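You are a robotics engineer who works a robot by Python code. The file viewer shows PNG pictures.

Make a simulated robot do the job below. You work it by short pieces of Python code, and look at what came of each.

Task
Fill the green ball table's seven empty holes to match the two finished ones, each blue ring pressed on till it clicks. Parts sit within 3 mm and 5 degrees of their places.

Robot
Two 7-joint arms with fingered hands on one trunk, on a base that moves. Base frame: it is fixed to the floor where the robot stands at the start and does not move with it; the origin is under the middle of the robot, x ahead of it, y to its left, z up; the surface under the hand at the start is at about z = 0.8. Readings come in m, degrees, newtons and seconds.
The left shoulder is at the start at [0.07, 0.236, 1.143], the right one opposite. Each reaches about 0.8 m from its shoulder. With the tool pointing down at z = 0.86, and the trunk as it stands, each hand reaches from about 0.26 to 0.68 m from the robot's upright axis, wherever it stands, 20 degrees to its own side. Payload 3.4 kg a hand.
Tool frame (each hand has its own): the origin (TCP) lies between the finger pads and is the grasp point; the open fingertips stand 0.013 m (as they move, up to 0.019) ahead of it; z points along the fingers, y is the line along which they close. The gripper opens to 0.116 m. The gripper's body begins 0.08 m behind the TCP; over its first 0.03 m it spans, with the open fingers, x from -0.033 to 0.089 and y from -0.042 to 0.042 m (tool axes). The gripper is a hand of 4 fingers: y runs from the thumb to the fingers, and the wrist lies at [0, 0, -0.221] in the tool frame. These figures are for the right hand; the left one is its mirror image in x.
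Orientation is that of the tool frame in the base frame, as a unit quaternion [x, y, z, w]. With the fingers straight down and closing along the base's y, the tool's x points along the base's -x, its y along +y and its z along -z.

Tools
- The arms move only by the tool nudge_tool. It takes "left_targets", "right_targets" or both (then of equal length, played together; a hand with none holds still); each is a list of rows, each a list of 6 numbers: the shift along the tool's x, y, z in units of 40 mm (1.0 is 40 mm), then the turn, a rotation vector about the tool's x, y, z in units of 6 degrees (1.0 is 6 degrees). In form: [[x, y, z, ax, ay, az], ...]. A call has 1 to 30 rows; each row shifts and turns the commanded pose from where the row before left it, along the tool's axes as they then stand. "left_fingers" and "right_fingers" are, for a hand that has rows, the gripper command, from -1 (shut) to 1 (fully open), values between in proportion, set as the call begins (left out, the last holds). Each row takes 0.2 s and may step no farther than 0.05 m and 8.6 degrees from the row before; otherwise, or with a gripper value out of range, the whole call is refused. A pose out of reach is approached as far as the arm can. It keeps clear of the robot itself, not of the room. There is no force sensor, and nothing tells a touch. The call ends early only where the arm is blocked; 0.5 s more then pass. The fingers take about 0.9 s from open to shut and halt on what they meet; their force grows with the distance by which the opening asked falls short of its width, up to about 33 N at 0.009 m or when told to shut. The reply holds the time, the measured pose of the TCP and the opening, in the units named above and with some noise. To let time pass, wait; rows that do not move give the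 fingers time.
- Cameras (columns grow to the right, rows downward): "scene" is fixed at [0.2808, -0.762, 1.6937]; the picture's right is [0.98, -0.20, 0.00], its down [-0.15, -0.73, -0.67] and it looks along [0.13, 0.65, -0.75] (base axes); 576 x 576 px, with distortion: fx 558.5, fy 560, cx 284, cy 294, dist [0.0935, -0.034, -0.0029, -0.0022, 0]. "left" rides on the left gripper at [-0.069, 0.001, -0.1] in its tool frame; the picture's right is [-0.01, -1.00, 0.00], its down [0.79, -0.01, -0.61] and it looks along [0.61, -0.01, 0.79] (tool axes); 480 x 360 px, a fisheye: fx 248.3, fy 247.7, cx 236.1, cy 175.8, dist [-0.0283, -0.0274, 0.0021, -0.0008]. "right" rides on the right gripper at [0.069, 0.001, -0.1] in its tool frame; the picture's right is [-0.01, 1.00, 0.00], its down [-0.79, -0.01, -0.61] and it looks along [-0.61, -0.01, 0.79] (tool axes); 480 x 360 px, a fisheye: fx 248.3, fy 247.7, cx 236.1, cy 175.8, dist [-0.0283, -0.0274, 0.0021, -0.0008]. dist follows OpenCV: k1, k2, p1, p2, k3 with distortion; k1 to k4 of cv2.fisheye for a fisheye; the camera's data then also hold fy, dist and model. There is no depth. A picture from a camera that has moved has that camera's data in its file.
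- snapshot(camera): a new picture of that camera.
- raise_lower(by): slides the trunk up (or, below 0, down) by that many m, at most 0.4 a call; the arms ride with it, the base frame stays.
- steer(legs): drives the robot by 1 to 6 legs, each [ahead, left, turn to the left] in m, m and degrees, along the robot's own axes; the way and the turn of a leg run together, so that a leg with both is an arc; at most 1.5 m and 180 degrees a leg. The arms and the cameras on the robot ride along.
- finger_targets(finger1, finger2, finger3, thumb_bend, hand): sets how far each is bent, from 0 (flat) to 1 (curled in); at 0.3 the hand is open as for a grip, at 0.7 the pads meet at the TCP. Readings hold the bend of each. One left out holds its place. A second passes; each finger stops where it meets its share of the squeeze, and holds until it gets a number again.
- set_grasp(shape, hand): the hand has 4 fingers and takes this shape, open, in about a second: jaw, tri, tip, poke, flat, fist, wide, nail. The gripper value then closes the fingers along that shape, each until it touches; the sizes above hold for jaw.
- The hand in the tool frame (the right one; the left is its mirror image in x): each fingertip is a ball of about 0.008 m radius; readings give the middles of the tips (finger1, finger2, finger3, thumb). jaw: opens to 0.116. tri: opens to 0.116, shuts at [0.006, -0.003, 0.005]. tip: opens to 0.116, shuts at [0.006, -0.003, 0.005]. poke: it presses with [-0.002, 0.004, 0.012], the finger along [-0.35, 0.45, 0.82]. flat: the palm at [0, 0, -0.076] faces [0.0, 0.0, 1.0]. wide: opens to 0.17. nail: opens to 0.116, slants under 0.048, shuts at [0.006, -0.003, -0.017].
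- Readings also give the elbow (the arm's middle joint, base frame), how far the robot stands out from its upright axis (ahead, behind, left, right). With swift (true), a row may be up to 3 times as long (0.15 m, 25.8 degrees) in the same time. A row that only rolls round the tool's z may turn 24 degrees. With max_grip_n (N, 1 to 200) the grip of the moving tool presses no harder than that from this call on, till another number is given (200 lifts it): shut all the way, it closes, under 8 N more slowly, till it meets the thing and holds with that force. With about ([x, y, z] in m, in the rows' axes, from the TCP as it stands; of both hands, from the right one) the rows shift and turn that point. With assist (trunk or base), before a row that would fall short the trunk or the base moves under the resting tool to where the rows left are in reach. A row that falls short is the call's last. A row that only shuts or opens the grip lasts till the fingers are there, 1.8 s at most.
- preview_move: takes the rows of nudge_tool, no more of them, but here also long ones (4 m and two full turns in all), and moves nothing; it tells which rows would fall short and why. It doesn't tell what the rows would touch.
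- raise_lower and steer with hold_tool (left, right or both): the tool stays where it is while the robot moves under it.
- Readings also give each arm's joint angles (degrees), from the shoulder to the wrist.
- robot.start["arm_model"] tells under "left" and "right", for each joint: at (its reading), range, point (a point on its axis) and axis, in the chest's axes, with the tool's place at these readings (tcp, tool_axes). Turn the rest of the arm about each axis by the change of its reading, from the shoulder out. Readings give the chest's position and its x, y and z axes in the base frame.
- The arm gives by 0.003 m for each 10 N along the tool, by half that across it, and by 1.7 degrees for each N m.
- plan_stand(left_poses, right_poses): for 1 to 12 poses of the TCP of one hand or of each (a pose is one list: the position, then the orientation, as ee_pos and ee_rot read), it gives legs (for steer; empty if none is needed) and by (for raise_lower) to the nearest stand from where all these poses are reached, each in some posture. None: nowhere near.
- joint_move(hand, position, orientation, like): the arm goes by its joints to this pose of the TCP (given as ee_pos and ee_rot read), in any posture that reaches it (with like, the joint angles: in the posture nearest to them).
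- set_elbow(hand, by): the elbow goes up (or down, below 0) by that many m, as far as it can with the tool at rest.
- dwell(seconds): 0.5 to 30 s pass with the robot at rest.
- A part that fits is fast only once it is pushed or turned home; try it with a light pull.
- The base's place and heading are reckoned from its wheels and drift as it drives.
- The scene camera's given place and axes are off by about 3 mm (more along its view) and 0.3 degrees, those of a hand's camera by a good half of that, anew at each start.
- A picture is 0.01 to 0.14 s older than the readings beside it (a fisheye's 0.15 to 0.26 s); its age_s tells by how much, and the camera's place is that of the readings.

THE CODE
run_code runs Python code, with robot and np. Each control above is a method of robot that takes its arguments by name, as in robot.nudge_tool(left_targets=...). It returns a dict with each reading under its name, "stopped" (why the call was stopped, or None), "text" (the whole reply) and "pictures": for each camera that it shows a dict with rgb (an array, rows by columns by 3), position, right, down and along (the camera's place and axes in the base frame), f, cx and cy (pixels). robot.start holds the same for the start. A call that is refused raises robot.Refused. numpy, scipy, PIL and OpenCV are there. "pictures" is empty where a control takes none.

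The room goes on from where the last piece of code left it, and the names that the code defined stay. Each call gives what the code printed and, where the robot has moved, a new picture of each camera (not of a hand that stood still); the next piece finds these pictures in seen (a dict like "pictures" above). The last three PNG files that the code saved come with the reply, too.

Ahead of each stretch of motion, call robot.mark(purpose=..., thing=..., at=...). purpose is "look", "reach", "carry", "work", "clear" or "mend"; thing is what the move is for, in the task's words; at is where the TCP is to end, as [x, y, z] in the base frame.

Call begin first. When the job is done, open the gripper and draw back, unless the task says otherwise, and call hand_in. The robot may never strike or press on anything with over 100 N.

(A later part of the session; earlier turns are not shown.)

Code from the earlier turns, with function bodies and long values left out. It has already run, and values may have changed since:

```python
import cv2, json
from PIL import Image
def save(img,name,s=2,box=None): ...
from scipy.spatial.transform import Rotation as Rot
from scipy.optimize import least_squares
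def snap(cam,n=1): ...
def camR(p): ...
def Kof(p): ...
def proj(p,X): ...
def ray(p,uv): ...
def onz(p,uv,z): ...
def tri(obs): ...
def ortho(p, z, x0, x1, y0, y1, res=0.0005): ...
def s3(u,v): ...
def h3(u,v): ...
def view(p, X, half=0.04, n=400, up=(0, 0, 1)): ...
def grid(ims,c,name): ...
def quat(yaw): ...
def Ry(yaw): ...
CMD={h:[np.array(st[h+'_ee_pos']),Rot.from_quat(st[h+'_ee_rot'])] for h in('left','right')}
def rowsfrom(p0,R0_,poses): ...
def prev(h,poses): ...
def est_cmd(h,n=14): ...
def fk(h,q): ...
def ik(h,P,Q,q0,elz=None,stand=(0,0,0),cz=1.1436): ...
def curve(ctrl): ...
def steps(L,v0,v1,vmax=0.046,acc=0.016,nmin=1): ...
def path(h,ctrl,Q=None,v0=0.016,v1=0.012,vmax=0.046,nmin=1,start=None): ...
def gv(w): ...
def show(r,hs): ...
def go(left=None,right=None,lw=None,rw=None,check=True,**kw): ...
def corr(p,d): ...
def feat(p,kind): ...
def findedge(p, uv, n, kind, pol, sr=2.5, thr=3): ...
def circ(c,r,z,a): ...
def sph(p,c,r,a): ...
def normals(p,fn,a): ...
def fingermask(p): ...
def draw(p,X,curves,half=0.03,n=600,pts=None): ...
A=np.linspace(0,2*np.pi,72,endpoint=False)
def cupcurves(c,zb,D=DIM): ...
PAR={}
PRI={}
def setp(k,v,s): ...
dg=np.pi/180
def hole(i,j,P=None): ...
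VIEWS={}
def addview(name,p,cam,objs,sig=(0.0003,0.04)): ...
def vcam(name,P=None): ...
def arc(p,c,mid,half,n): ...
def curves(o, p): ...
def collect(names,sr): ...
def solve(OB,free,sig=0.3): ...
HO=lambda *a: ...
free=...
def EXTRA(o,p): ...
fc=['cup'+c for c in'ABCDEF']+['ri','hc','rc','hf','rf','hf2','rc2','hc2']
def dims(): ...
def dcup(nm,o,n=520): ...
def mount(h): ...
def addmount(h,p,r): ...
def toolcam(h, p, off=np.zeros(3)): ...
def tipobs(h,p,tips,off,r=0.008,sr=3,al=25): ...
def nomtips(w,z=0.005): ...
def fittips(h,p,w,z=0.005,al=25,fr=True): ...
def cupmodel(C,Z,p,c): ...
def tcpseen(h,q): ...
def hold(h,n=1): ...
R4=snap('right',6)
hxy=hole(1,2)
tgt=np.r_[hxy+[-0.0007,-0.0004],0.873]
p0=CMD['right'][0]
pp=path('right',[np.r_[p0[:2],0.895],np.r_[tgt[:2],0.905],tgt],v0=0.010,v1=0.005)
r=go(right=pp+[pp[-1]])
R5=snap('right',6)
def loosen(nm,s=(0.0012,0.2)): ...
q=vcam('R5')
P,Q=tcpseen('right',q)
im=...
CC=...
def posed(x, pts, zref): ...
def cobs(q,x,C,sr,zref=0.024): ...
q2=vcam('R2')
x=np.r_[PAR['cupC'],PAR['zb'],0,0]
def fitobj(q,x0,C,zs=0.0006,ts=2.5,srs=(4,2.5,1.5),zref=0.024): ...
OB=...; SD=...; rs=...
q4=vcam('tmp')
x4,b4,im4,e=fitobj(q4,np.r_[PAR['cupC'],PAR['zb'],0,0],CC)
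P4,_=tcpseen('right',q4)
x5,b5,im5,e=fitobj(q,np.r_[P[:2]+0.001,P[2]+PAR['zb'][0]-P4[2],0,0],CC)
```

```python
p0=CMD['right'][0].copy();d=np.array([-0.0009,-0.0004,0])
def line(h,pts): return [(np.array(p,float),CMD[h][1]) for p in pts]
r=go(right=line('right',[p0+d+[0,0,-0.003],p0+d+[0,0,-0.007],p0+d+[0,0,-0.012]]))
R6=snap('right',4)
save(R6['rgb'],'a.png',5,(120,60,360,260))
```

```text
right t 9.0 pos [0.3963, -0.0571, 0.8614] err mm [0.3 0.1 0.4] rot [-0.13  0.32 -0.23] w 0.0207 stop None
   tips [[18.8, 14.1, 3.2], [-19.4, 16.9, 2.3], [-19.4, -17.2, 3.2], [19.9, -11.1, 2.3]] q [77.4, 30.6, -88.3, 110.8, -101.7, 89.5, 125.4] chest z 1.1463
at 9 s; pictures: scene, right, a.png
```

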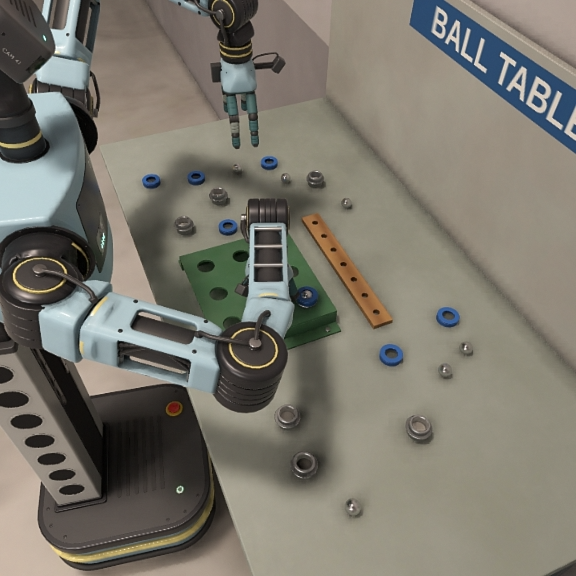

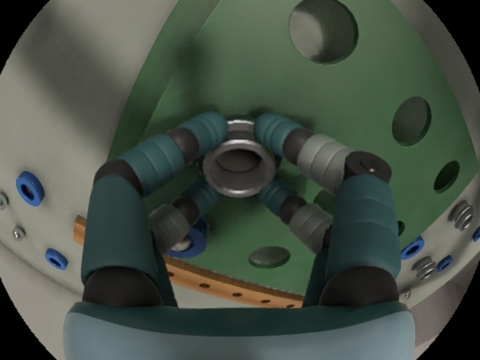

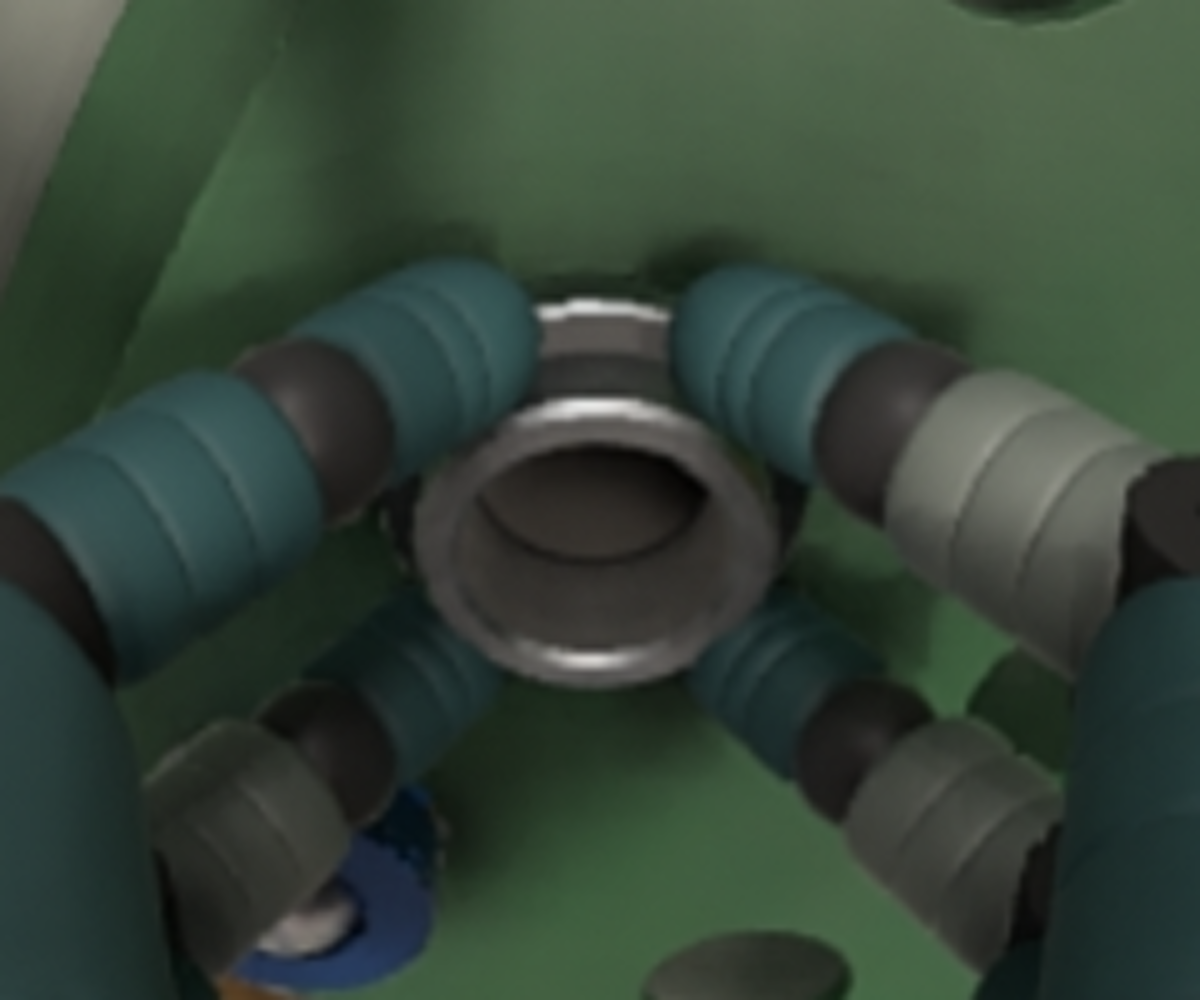

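```python
p0=CMD['right'][0].copy()
r=go(right=line('right',[p0+[0,0,-0.005],p0+[0,0,-0.009],p0+[0,0,-0.0108]]))
R7=snap('right',4)
save(R7['rgb'],'a.png',5,(120,60,360,260))
```

```text
right t 9.8 pos [0.3968, -0.056, 0.8524] err mm [0.8 1.2 2.2] rot [ 0.04 -0.11 -0.33] w 0.0206 stop None
   tips [[18.8, 14.1, 3.2], [-19.4, 16.9, 2.3], [-19.4, -17.2, 3.2], [19.9, -13.4, 2.4]] q [76.6, 30.5, -88.9, 110.2, -102.9, 88.6, 125.1] chest z 1.146
at 10 s; pictures: scene, right, a.png
```

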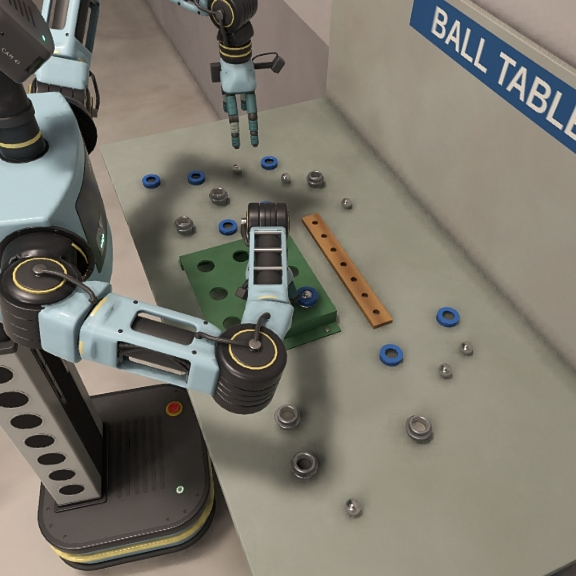

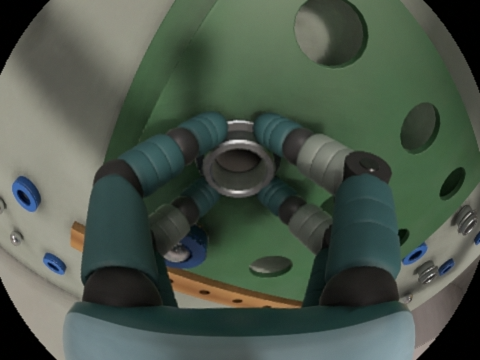

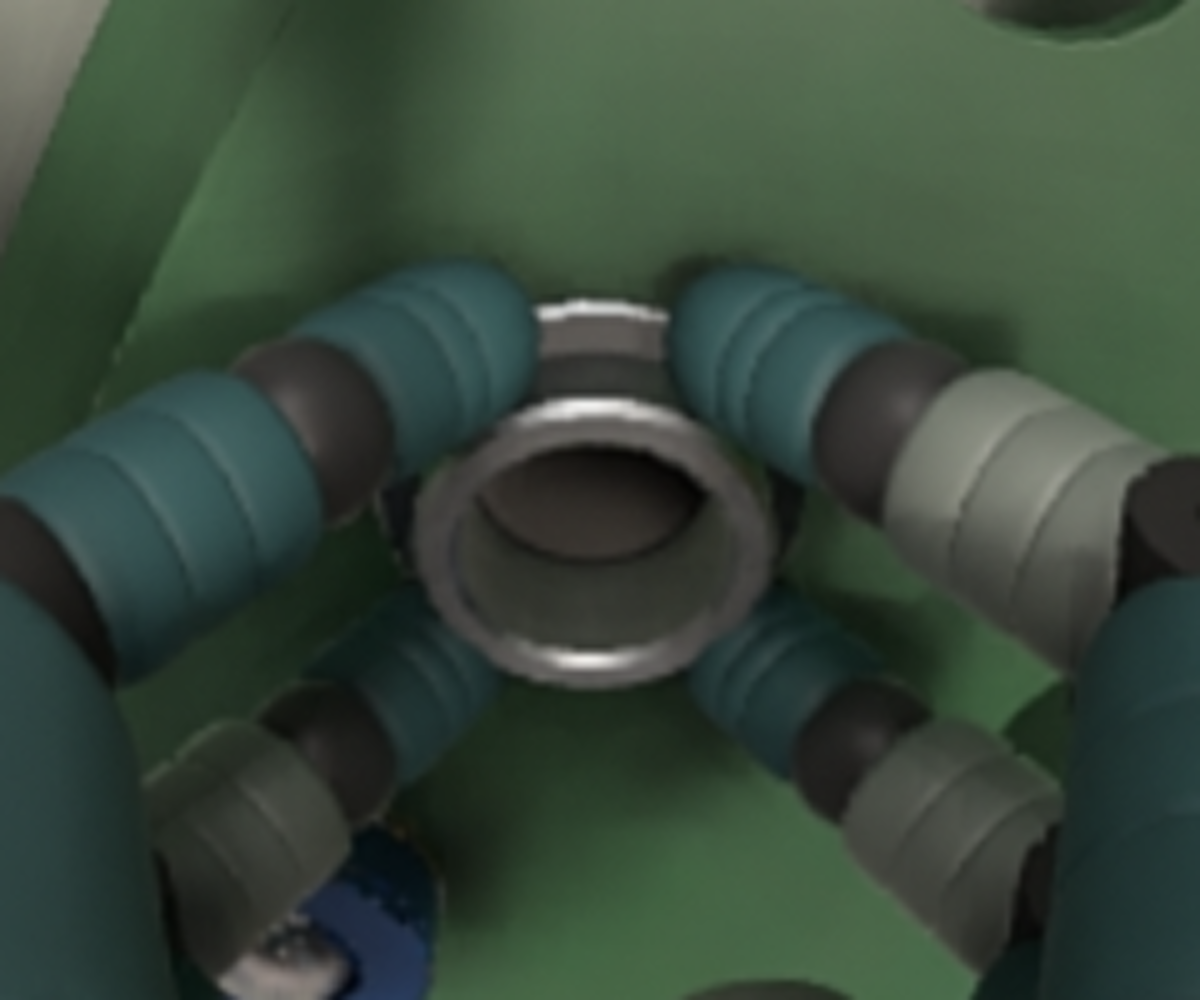

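```python
def leave_to(h,tgt,Q=None,zc=0.905,first=(0.002,0.006),v1=0.007,via=None):
    p0,R=CMD[h];pre=[(p0+[0,0,dz],R) for dz in first]
    ctrl=[np.r_[p0[:2],zc]]+([np.array(via,float)] if via is not None else [])+[np.r_[tgt[:2],zc],np.r_[tgt[:2],(tgt[2]+zc)/2-0.005],tgt]
    return pre+path(h,ctrl,Q,v0=0.018,v1=v1,start=pre[-1] if pre else None)
robot.mark(purpose='reach',thing='cup',at=[*map(float,PAR['cupD']),0.829])
tgt=np.r_[PAR['cupD']+[-0.0004,0],0.829]
pp=leave_to('right',tgt);print(np.array([p for p,_ in pp]).round(3))
r=go(right=pp,rw=0.044)
R8=snap('right',4);addmount('right',R8,r);S2=snap('scene',6)
save(R8['rgb'],'a.png',3);save(S2['rgb'],'b.png',6,(170,210,350,380))
```

```text
[[ 0.396 -0.057  0.852]
 [ 0.396 -0.057  0.856]
 [ 0.399 -0.062  0.872]
 [ 0.416 -0.085  0.89 ]
 [ 0.442 -0.121  0.899]
 [ 0.468 -0.157  0.904]
 [ 0.495 -0.194  0.905]
 [ 0.521 -0.231  0.905]
 [ 0.548 -0.267  0.904]
 [ 0.575 -0.304  0.901]
 [ 0.601 -0.34   0.892]
 [ 0.606 -0.347  0.859]
 [ 0.606 -0.347  0.836]
 [ 0.606 -0.347  0.829]]
right t 13.2 pos [0.6064, -0.349, 0.8281] err mm [ 0.4 -1.8 -0.9] rot [ 0.02  0.26 -0.23] w 0.0439 stop None
   tips [[19.0, 30.6, 4.5], [-18.5, 30.0, 3.6], [-19.3, -29.8, 5.2], [19.5, -30.1, 5.0]] q [76.9, 35.9, -82.6, 46.4, -97.5, 82.5, 55.5] chest z 1.146
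at 13 s; pictures: scene, right, a.png, b.png
```

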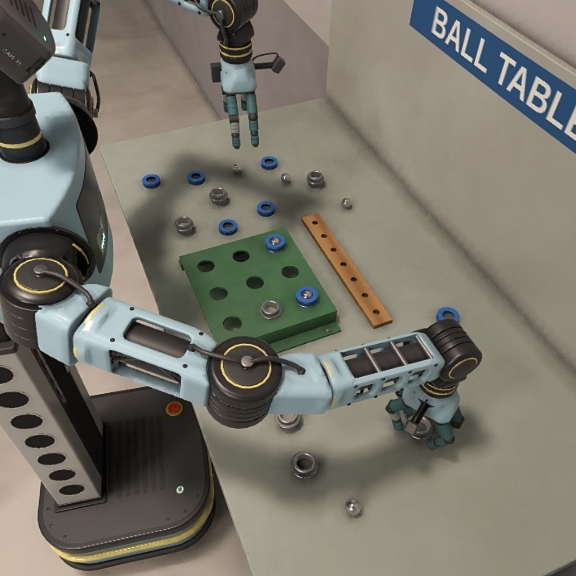

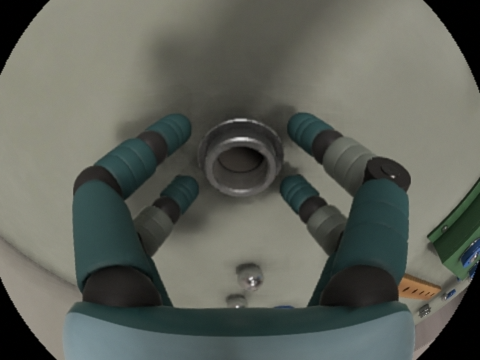

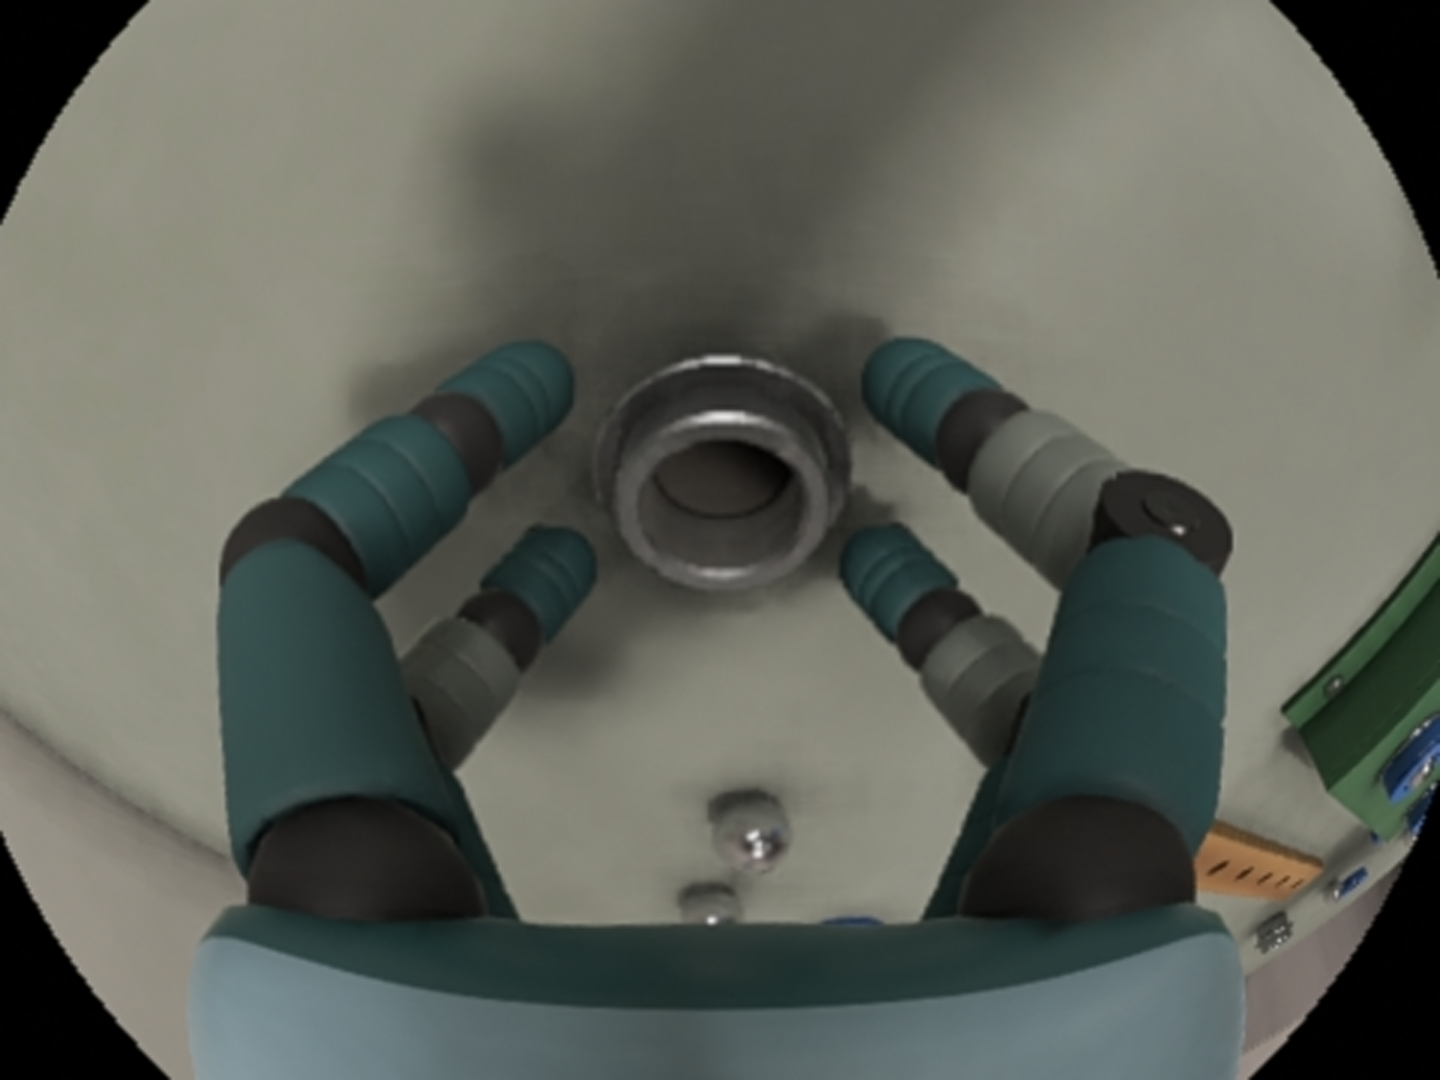

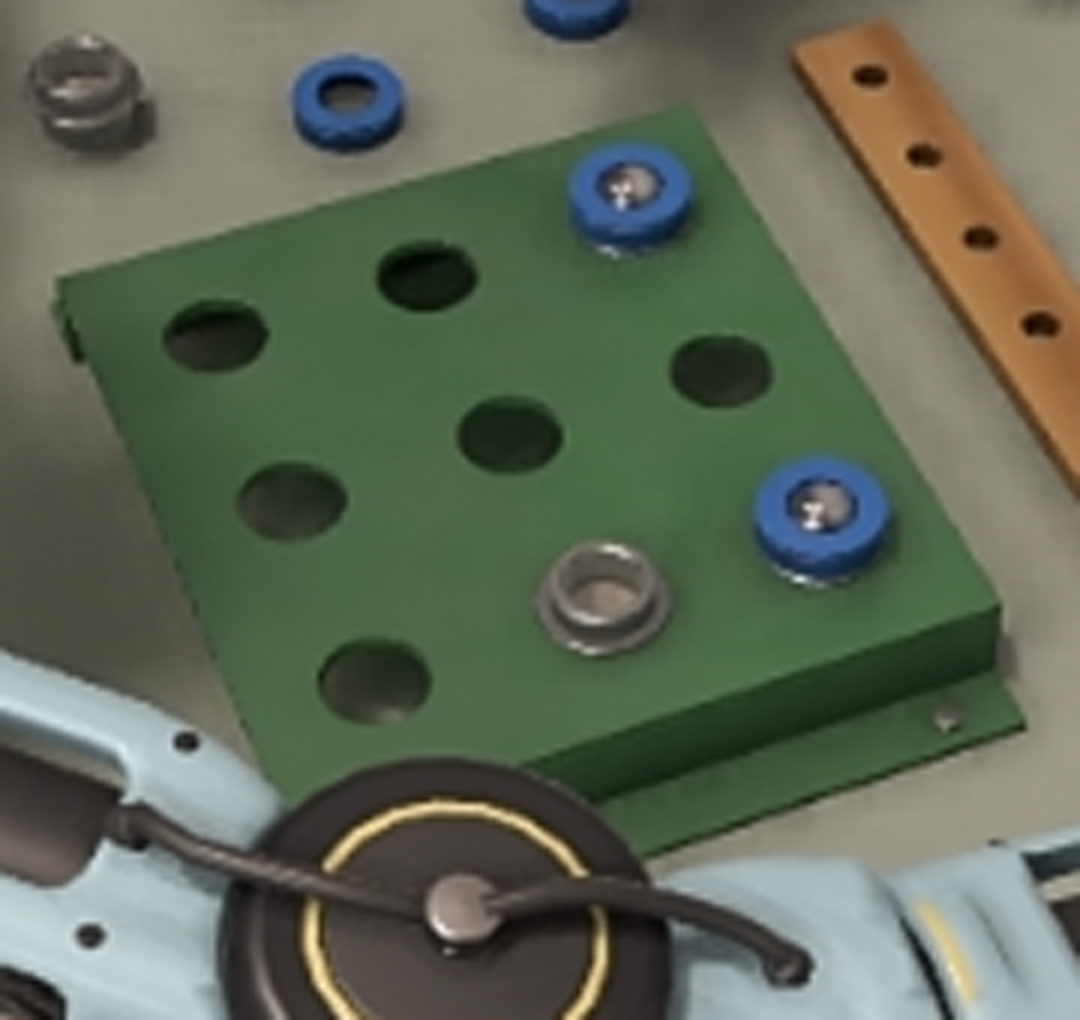

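```python
def rel(h,p,C,dz,zs=0.001,ts=0.3,zref=0.024,srs=(5,2.5,1.5),q=None):
    q=corr(p,PAR[h]) if q is None else q
    P,Q=tcpseen(h,q);x,b,im,e=fitobj(q,np.r_[P[:2],P[2]-dz,0,0],C,zs,ts,srs,zref)
    print('rel mm',((x[:3]-P)*1000).round(1),'tool',(Q.inv().apply(x[:3]-P)*1000).round(1),'tilt',np.degrees(x[3:]).round(1),'world',x[:3],'e',round(e,2));return x,b,P,im
x,b,P,im=rel('right',R8,CC,0.028)
Image.fromarray(im).save('a.png')
```

```text
rel mm [  0.2   1.6 -28.1] tool [-1.3  1.  28.1] tilt [-0.   0.1] world [ 0.6065 -0.3464  0.8017] e 0.37
at 13 s; pictures: a.png
```

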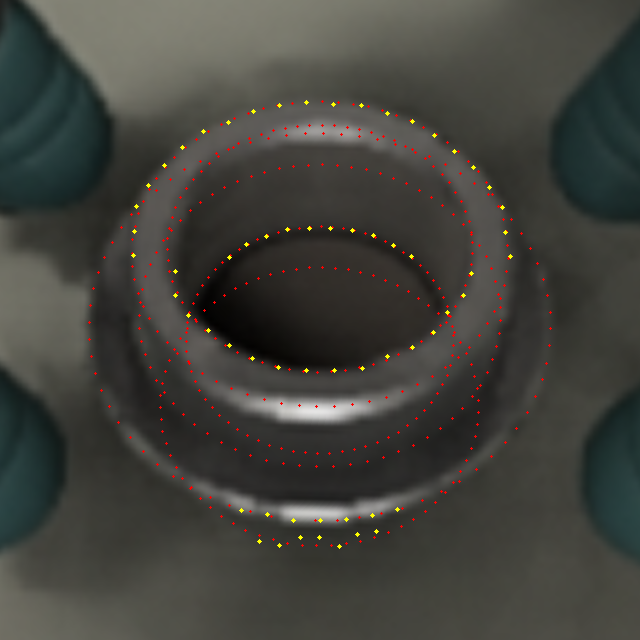

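```python
def close(h,d=(0,0,0),f=15):
    p=CMD[h][0]+np.array(d);return go(**{h:[(p,CMD[h][1])],h[0]+'w':0},max_grip_n=f)
def carry(h,tgt,Q=None,zc=0.905,v0=0.010,via=None):
    p0=CMD[h][0];pp=path(h,[np.r_[p0[:2],zc-0.01]]+([np.array(via,float)] if via is not None else [])+[np.r_[tgt[:2],zc+0.003],tgt],Q,v0=v0,v1=0.005);return pp+[pp[-1]]
r=close('right',(0.0003,0.0017,0.0003))
w=r['right_grip_width']
if 0.012<w<0.034:
    hxy=hole(1,1);robot.mark(purpose='carry',thing='cup',at=[*map(float,hxy),0.852])
    tgt=np.r_[hxy+[-0.0005,-0.0003],0.873];pp=carry('right',tgt,zc=0.91);print(np.array([p for p,_ in pp]).round(3))
    r=go(right=pp);R9=snap('right',6);addmount('right',R9,r);save(R9['rgb'],'a.png',3)
```

```text
right t 14.1 pos [0.6062, -0.3459, 0.8295] err mm [-0.1 -0.4  0.2] rot [ 0.02  0.26 -0.33] w 0.0258 stop None
   tips [[19.2, 20.8, 5.2], [-19.6, 21.4, 5.9], [-19.8, -22.0, 4.6], [18.6, -22.1, 5.1]] q [76.9, 35.7, -82.6, 46.6, -97.6, 82.6, 56.0] chest z 1.146
[[ 0.606 -0.345  0.839]
 [ 0.6   -0.335  0.86 ]
 [ 0.582 -0.306  0.881]
 [ 0.561 -0.271  0.893]
 [ 0.539 -0.235  0.9  ]
 [ 0.516 -0.198  0.904]
 [ 0.494 -0.162  0.906]
 [ 0.472 -0.125  0.907]
 [ 0.449 -0.088  0.907]
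 [ 0.427 -0.051  0.905]
 [ 0.404 -0.015  0.9  ]
 [ 0.387  0.014  0.891]
 [ 0.38   0.026  0.878]
 [ 0.379  0.026  0.873]
 [ 0.379  0.026  0.873]]
right t 18.4 pos [0.3798, 0.0269, 0.873] err mm [0.6 0.5 0. ] rot [ 0.02  0.26 -0.33] w 0.0198 stop None
   tips [[18.4, 15.8, 4.3], [-18.9, 17.3, 4.2], [-18.8, -15.7, 5.1], [20.0, -15.2, 2.4]] q [79.1, 14.4, -88.1, 102.5, -100.4, 91.5, 133.0] chest z 1.1424
at 18 s; pictures: scene, right, a.png
```

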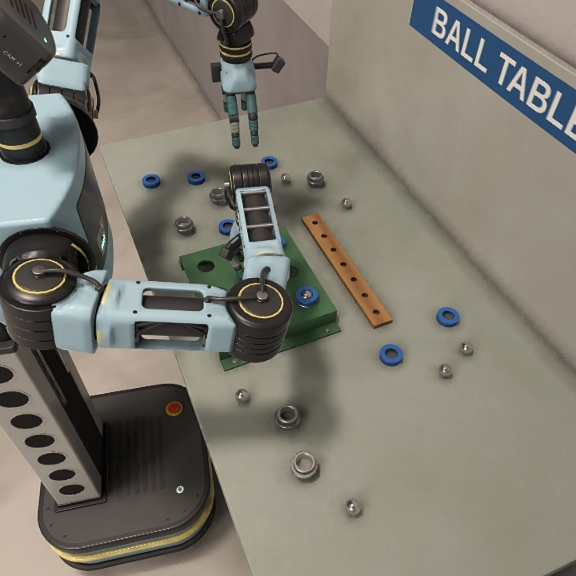

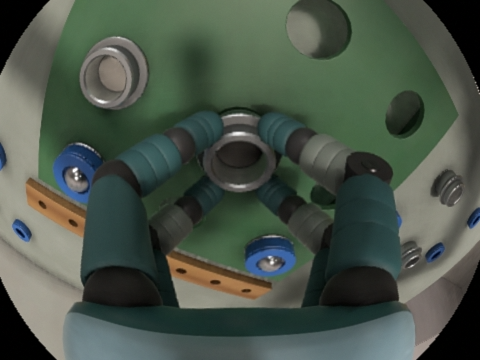

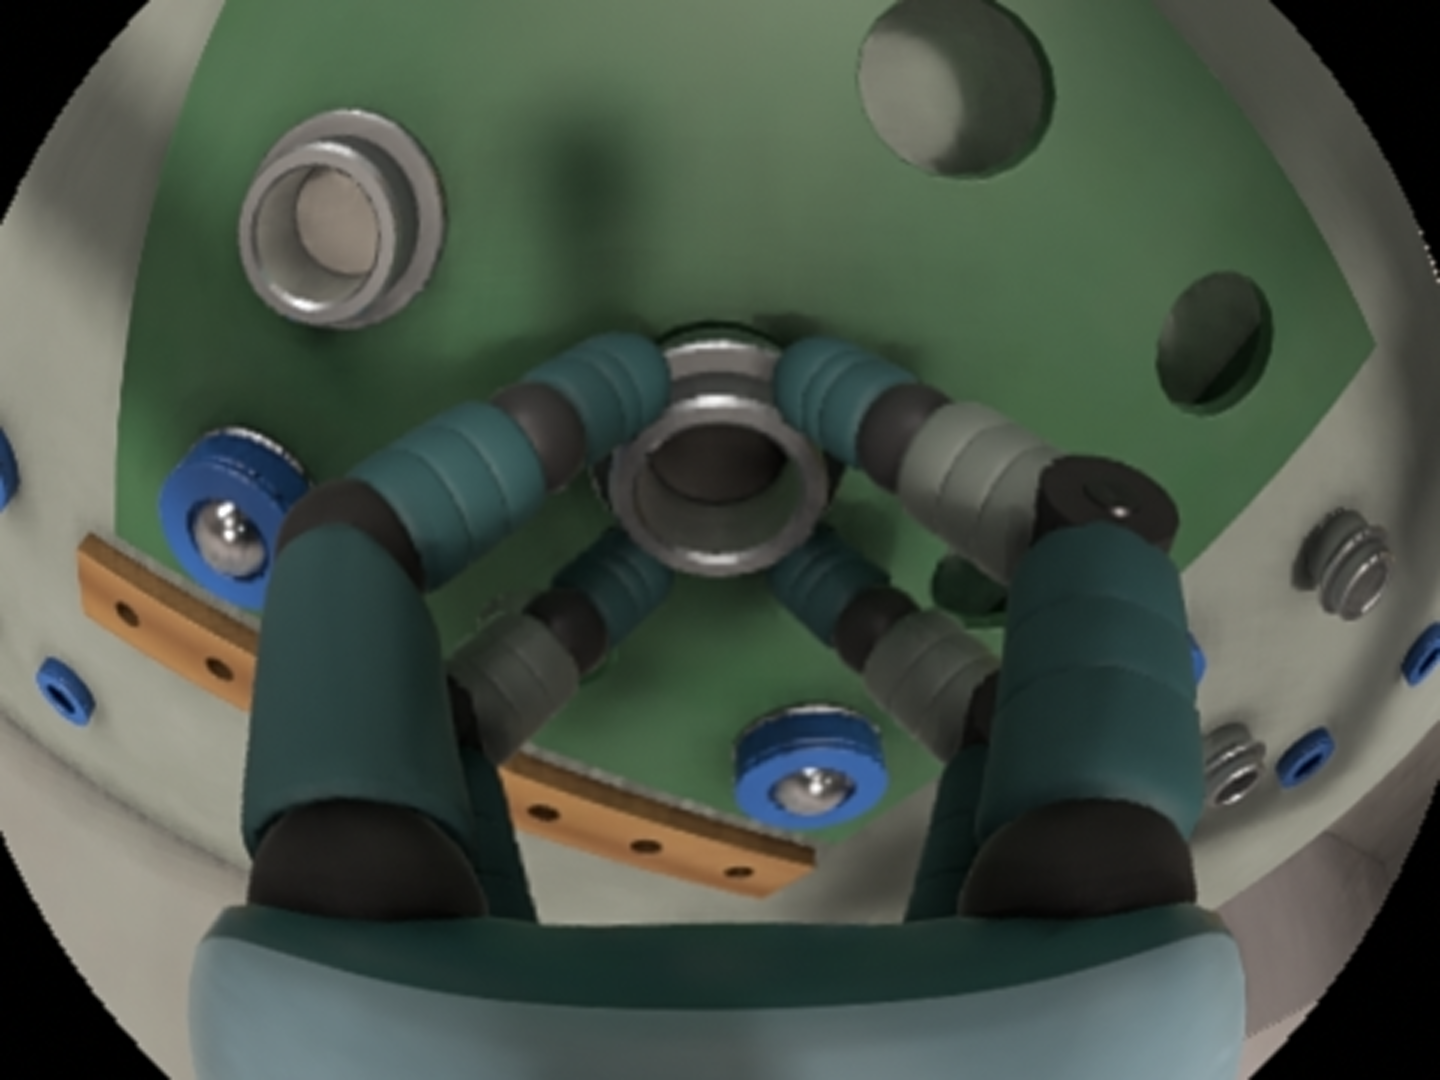

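```python
def register(h,p,objs,name='tmp',sig=(0.001,0.1),keep=False):
    addview(name,p,h,objs,sig=sig)
    for sr in(3,1.3):
        OB=collect([name],sr);rs,SD=solve(OB,['v'+name])
    q=vcam(name);print('reg',(PAR['v'+name]*1000).round(1),(SD['v'+name]*1000).round(1),np.median(np.abs(np.concatenate(rs))).round(2))
    if not keep: del VIEWS[name]
    return q
q=register('right',R9,HO(1,0)+[('done',2,0),('done',2,2),'ringD','ringG'],'R9',keep=True)
ims=[]
for dz in(0.028,0.031):
    x,b,P,im=rel('right',R9,CC,dz,zs=0.002,ts=3,srs=(7,4,2,1.5),q=q);print('hole-bottom',(hole(1,1)-b[:2])*1000,'gap',b[2]-PAR['zp'],P);ims.append(im)
im2=draw(q,np.r_[P[:2],0.86],[circ(hole(1,1),PAR['rh'][0],PAR['zp'][0],A)],half=0.032,n=640);ims.append(im2)
grid(ims,3,'a.png')
```

```text
reg [ 0.4 -0.2  1.6  0.3  0.6 -1.8] [0.2 0.2 0.1 0.9 0.6 0.5] 0.25
rel mm [ -0.9  -0.3 -29.5] tool [ 0.8  0.4 29.5] tilt [-1.1  0.1] world [0.3789 0.0265 0.842 ] e 0.33
hole-bottom [0.818  0.6792] gap [0.0027] [0.3799 0.0268 0.8715]
rel mm [ -0.9  -0.3 -29.5] tool [ 0.8  0.4 29.5] tilt [-1.1  0.1] world [0.379  0.0265 0.8419] e 0.32
hole-bottom [0.7769 0.6462] gap [0.0026] [0.3799 0.0268 0.8715]
at 18 s; pictures: a.png
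```

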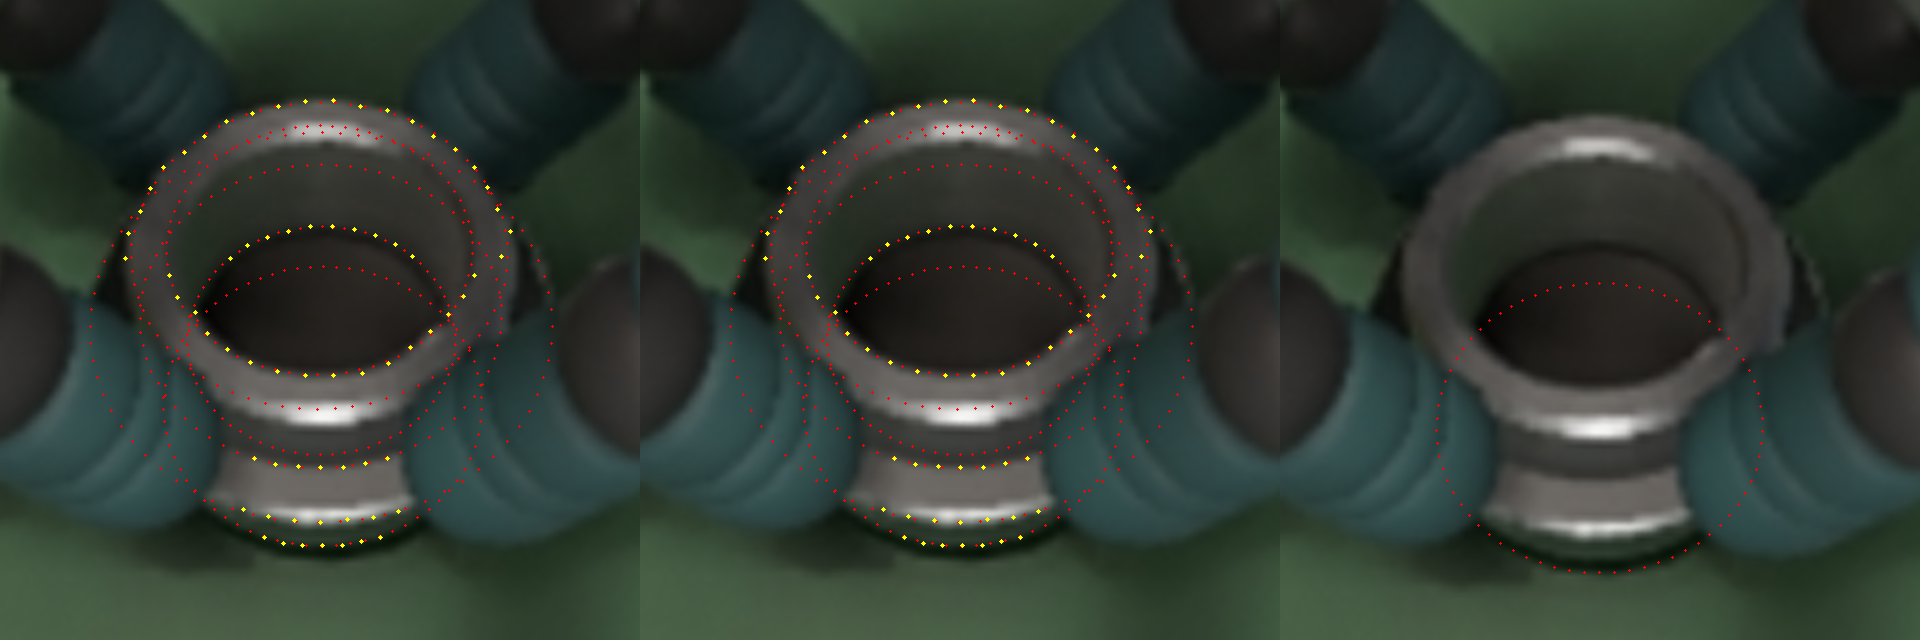

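```python
def insert(h,d,depth,first=0.001):
    p0=CMD[h][0].copy();d=np.r_[d[:2],0];zs=[first]+list(np.linspace(first,depth-0.002,4)[1:])+[depth]
    return go(**{h:line(h,[p0+d-[0,0,z] for z in zs])})
r=insert('right',[0.0008,0.0006],0.0192,0.0005)
R10=snap('right',3);save(R10['rgb'],'a.png',5,(120,60,360,260))
```

```text
right t 19.8 pos [0.3801, 0.0272, 0.8532] err mm [ 0.1  0.2 -0.6] rot [-0.09  0.21 -0.33] w 0.0198 stop None
   tips [[18.4, 15.8, 4.3], [-18.9, 17.3, 4.2], [-18.8, -15.7, 5.1], [20.0, -15.2, 2.4]] q [77.6, 14.3, -89.7, 101.6, -102.3, 89.7, 132.6] chest z 1.1424
at 20 s; pictures: scene, right, a.png
```

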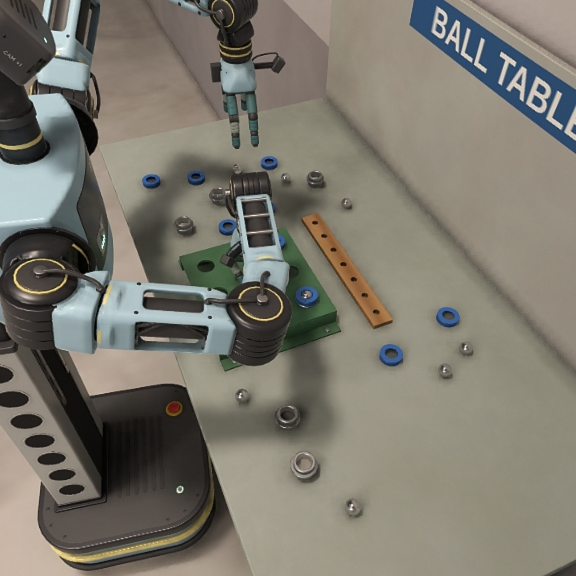

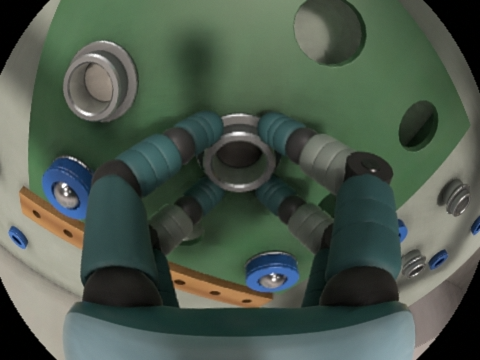

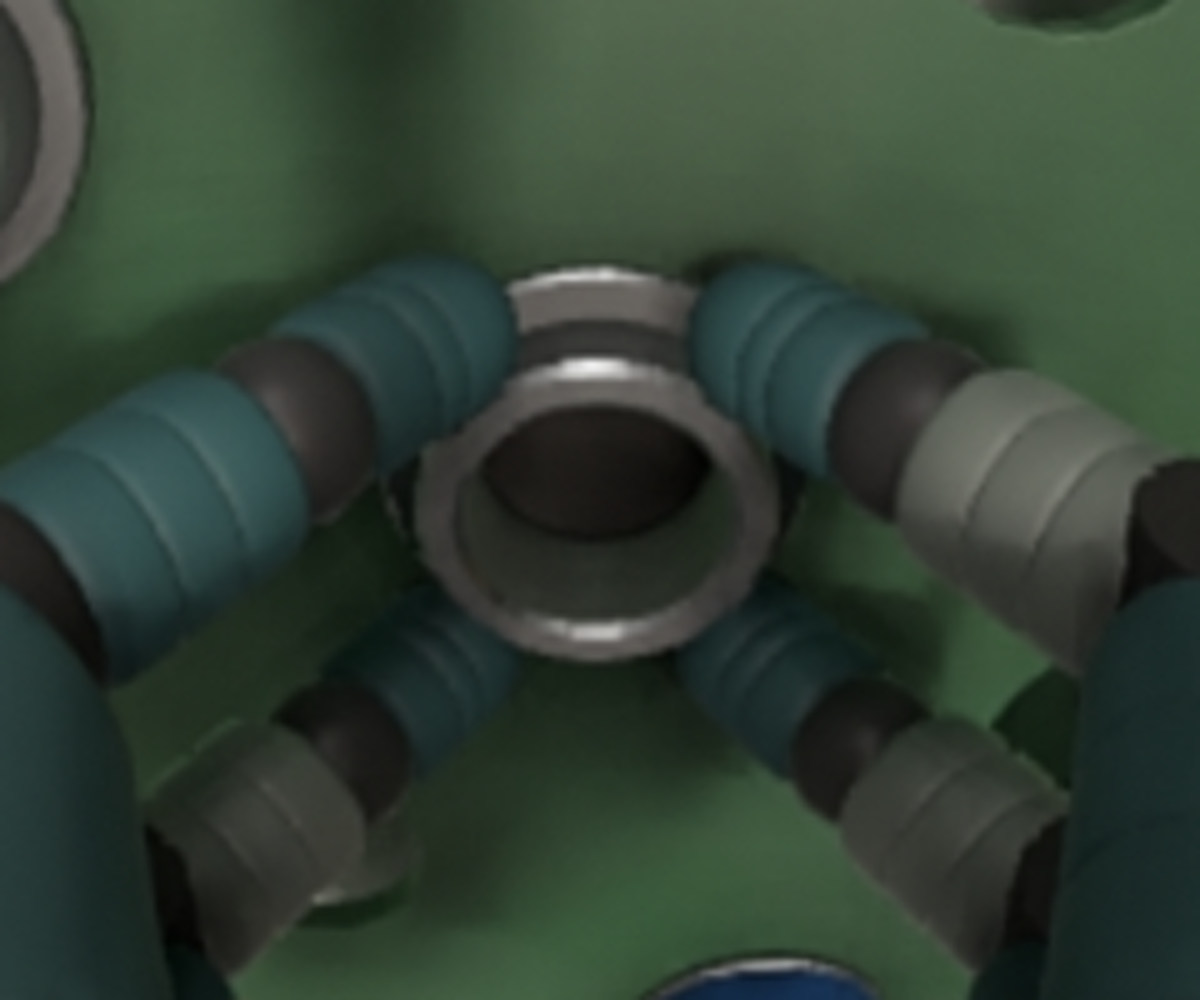

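```python
def close(h,d=(0,0,0),f=15):
    d=np.array(d,float)
    if np.linalg.norm(d)<0.0009: return go(**{h:hold(h),h[0]+'w':0},max_grip_n=f)
    p=CMD[h][0]+d;return go(**{h:[(p,CMD[h][1])]*4,h[0]+'w':0},max_grip_n=f)
tgt=np.r_[PAR['cupF']+[0,0.0005],0.829]
robot.mark(purpose='reach',thing='cup',at=tgt.tolist())
r=go(right=leave_to('right',tgt),rw=0.044)
R11=snap('right',4);addmount('right',R11,r)
x,b,P,im=rel('right',R11,CC,0.028);Image.fromarray(im).save('a.png')
```

```text
right t 24.0 pos [0.3951, -0.3759, 0.8282] err mm [-0.7 -0.9 -0.8] rot [ 0.02  0.26 -0.33] w 0.0442 stop None
   tips [[18.3, 30.3, 4.0], [-18.8, 29.8, 3.7], [-18.6, -29.2, 4.8], [19.5, -29.4, 4.7]] q [69.1, 83.2, -84.7, 113.7, -98.6, 77.0, 76.7] chest z 1.1427
rel mm [  1.3   0.7 -29.4] tool [-1.5 -0.5 29.4] tilt [-0.1  0.1] world [ 0.3972 -0.3752  0.7983] e 0.83
at 24 s; pictures: scene, right, a.png
```

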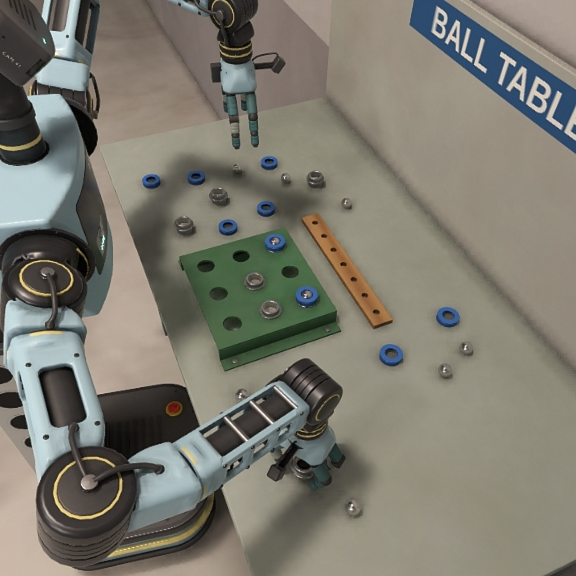

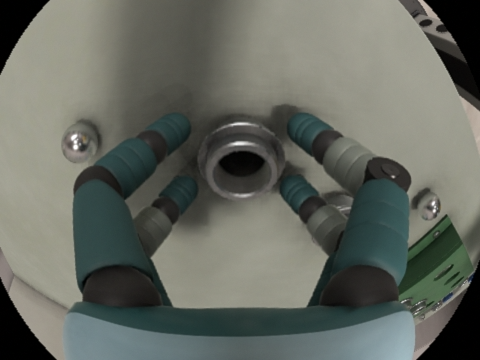

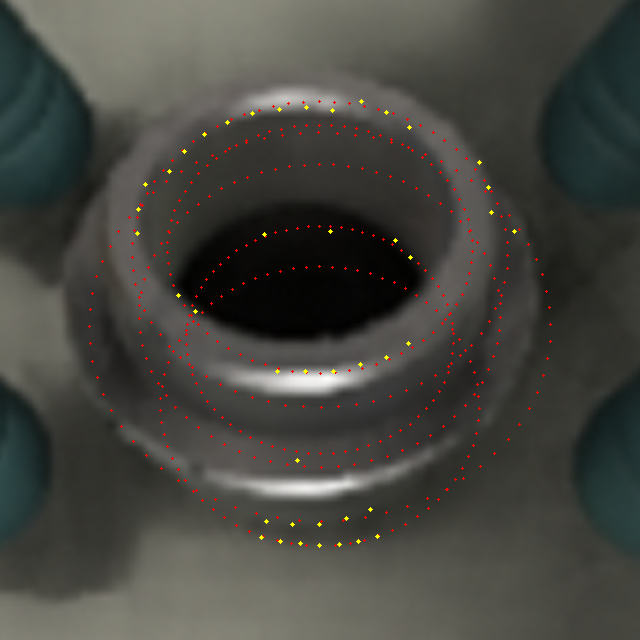

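```python
def coarse(q,x,C,zref,rng=0.006,dzs=(0,)):
    pts=[];ns=[];ks=[]
    for k,(r_,z,mid,half,n,kind,pol) in C.items():
        a=arc(q,x[:2],mid,half,n);uv,nn=normals(q,lambda a:posed(x,circ((0,0),r_,z,a),zref),a);pts.append(posed(x,circ((0,0),r_,z,a),zref));ns.append(nn);ks.append((kind,pol))
    g=np.arange(-rng,rng+1e-6,0.0004);D=np.array([(a,b,c) for a in g for b in g for c in dzs]);S=np.zeros(len(D))
    for P_,nn,(kind,pol) in zip(pts,ns,ks):
        uv=proj(q,(P_[None]+D[:,None]).reshape(-1,3)).reshape(len(D),-1,2);F=np.ascontiguousarray(feat(q,kind),dtype=np.float32)
        def s(o): return cv2.remap(F,(uv[...,0]+o*nn[:,0]).astype(np.float32),(uv[...,1]+o*nn[:,1]).astype(np.float32),cv2.INTER_LINEAR)
        d=s(1)-s(-1);d=np.linalg.norm(d,axis=2)/1.7 if kind=='rgb' else d*pol;S+=np.tanh(d/14).sum(1)
    return D[S.argmax()]
def rel(h,p,C,dz,zs=0.001,ts=0.3,zref=0.024,srs=(2,1.5,1.2),q=None):
    q=corr(p,PAR[h]) if q is None else q
    P,Q=tcpseen(h,q);x0=np.r_[P[:2],P[2]-dz,0,0];x0[:3]+=coarse(q,x0,C,zref);x,b,im,e=fitobj(q,x0,C,zs,ts,srs,zref)
    print('rel mm',((x[:3]-P)*1000).round(1),'tool',(Q.inv().apply(x[:3]-P)*1000).round(1),'tilt',np.degrees(x[3:]).round(1),'world',x[:3],'e',round(e,2));return x,b,P,im
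x,b,P,im=rel('right',R11,CC,0.028,zs=0.002);Image.fromarray(im).save('a.png')
```

```text
rel mm [  0.5   2.6 -25.7] tool [-2.2  1.4 25.7] tilt [-0.2  0.2] world [ 0.3964 -0.3733  0.802 ] e 0.39
at 24 s; pictures: a.png
```

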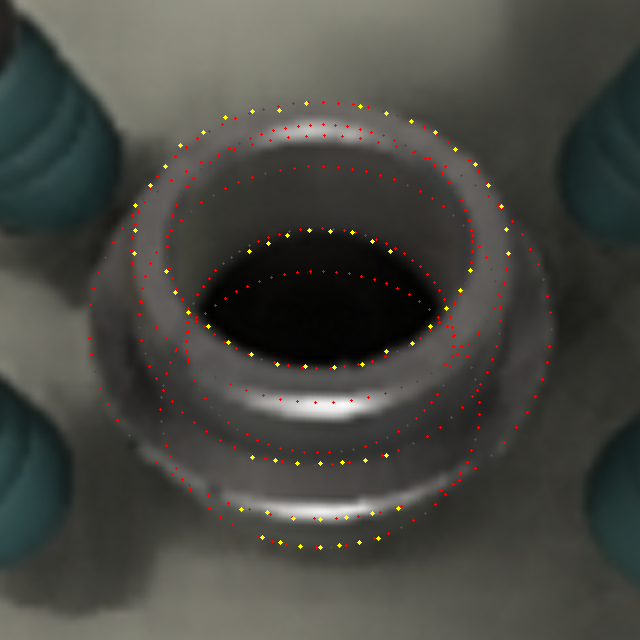

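```python
r=close('right',(0.0008,0.0028,0.0014))
w=r['right_grip_width']
if 0.012<w<0.03:
    hxy=hole(0,1);robot.mark(purpose='carry',thing='cup',at=[*map(float,hxy),0.853])
    tgt=np.r_[hxy+[-0.0003,-0.0003],0.875];pp=carry('right',tgt,zc=0.915)
    r=go(right=pp);R12=snap('right',6);addmount('right',R12,r);save(R12['rgb'],'a.png',3)
```

```text
right t 25.5 pos [0.3953, -0.3718, 0.8314] err mm [-1.3  0.4  1. ] rot [ 0.02  0.26 -0.33] w 0.021 stop None
   tips [[18.6, 18.2, 2.9], [-19.2, 17.7, 2.8], [-19.6, -15.7, 3.4], [18.8, -15.1, 3.8]] q [69.3, 82.9, -84.5, 114.0, -98.6, 77.4, 77.2] chest z 1.1428
right t 29.4 pos [0.3014, 0.0092, 0.875] err mm [ 0.7 -1.2  0. ] rot [ 0.02  0.26 -0.33] w 0.0189 stop None
   tips [[19.1, 17.0, 3.7], [-18.9, 17.5, 4.5], [-19.2, -14.8, 4.0], [18.8, -15.1, 3.8]] q [79.7, 18.2, -90.2, 120.3, -100.2, 91.9, 147.2] chest z 1.1404
at 29 s; pictures: scene, right, a.png
```

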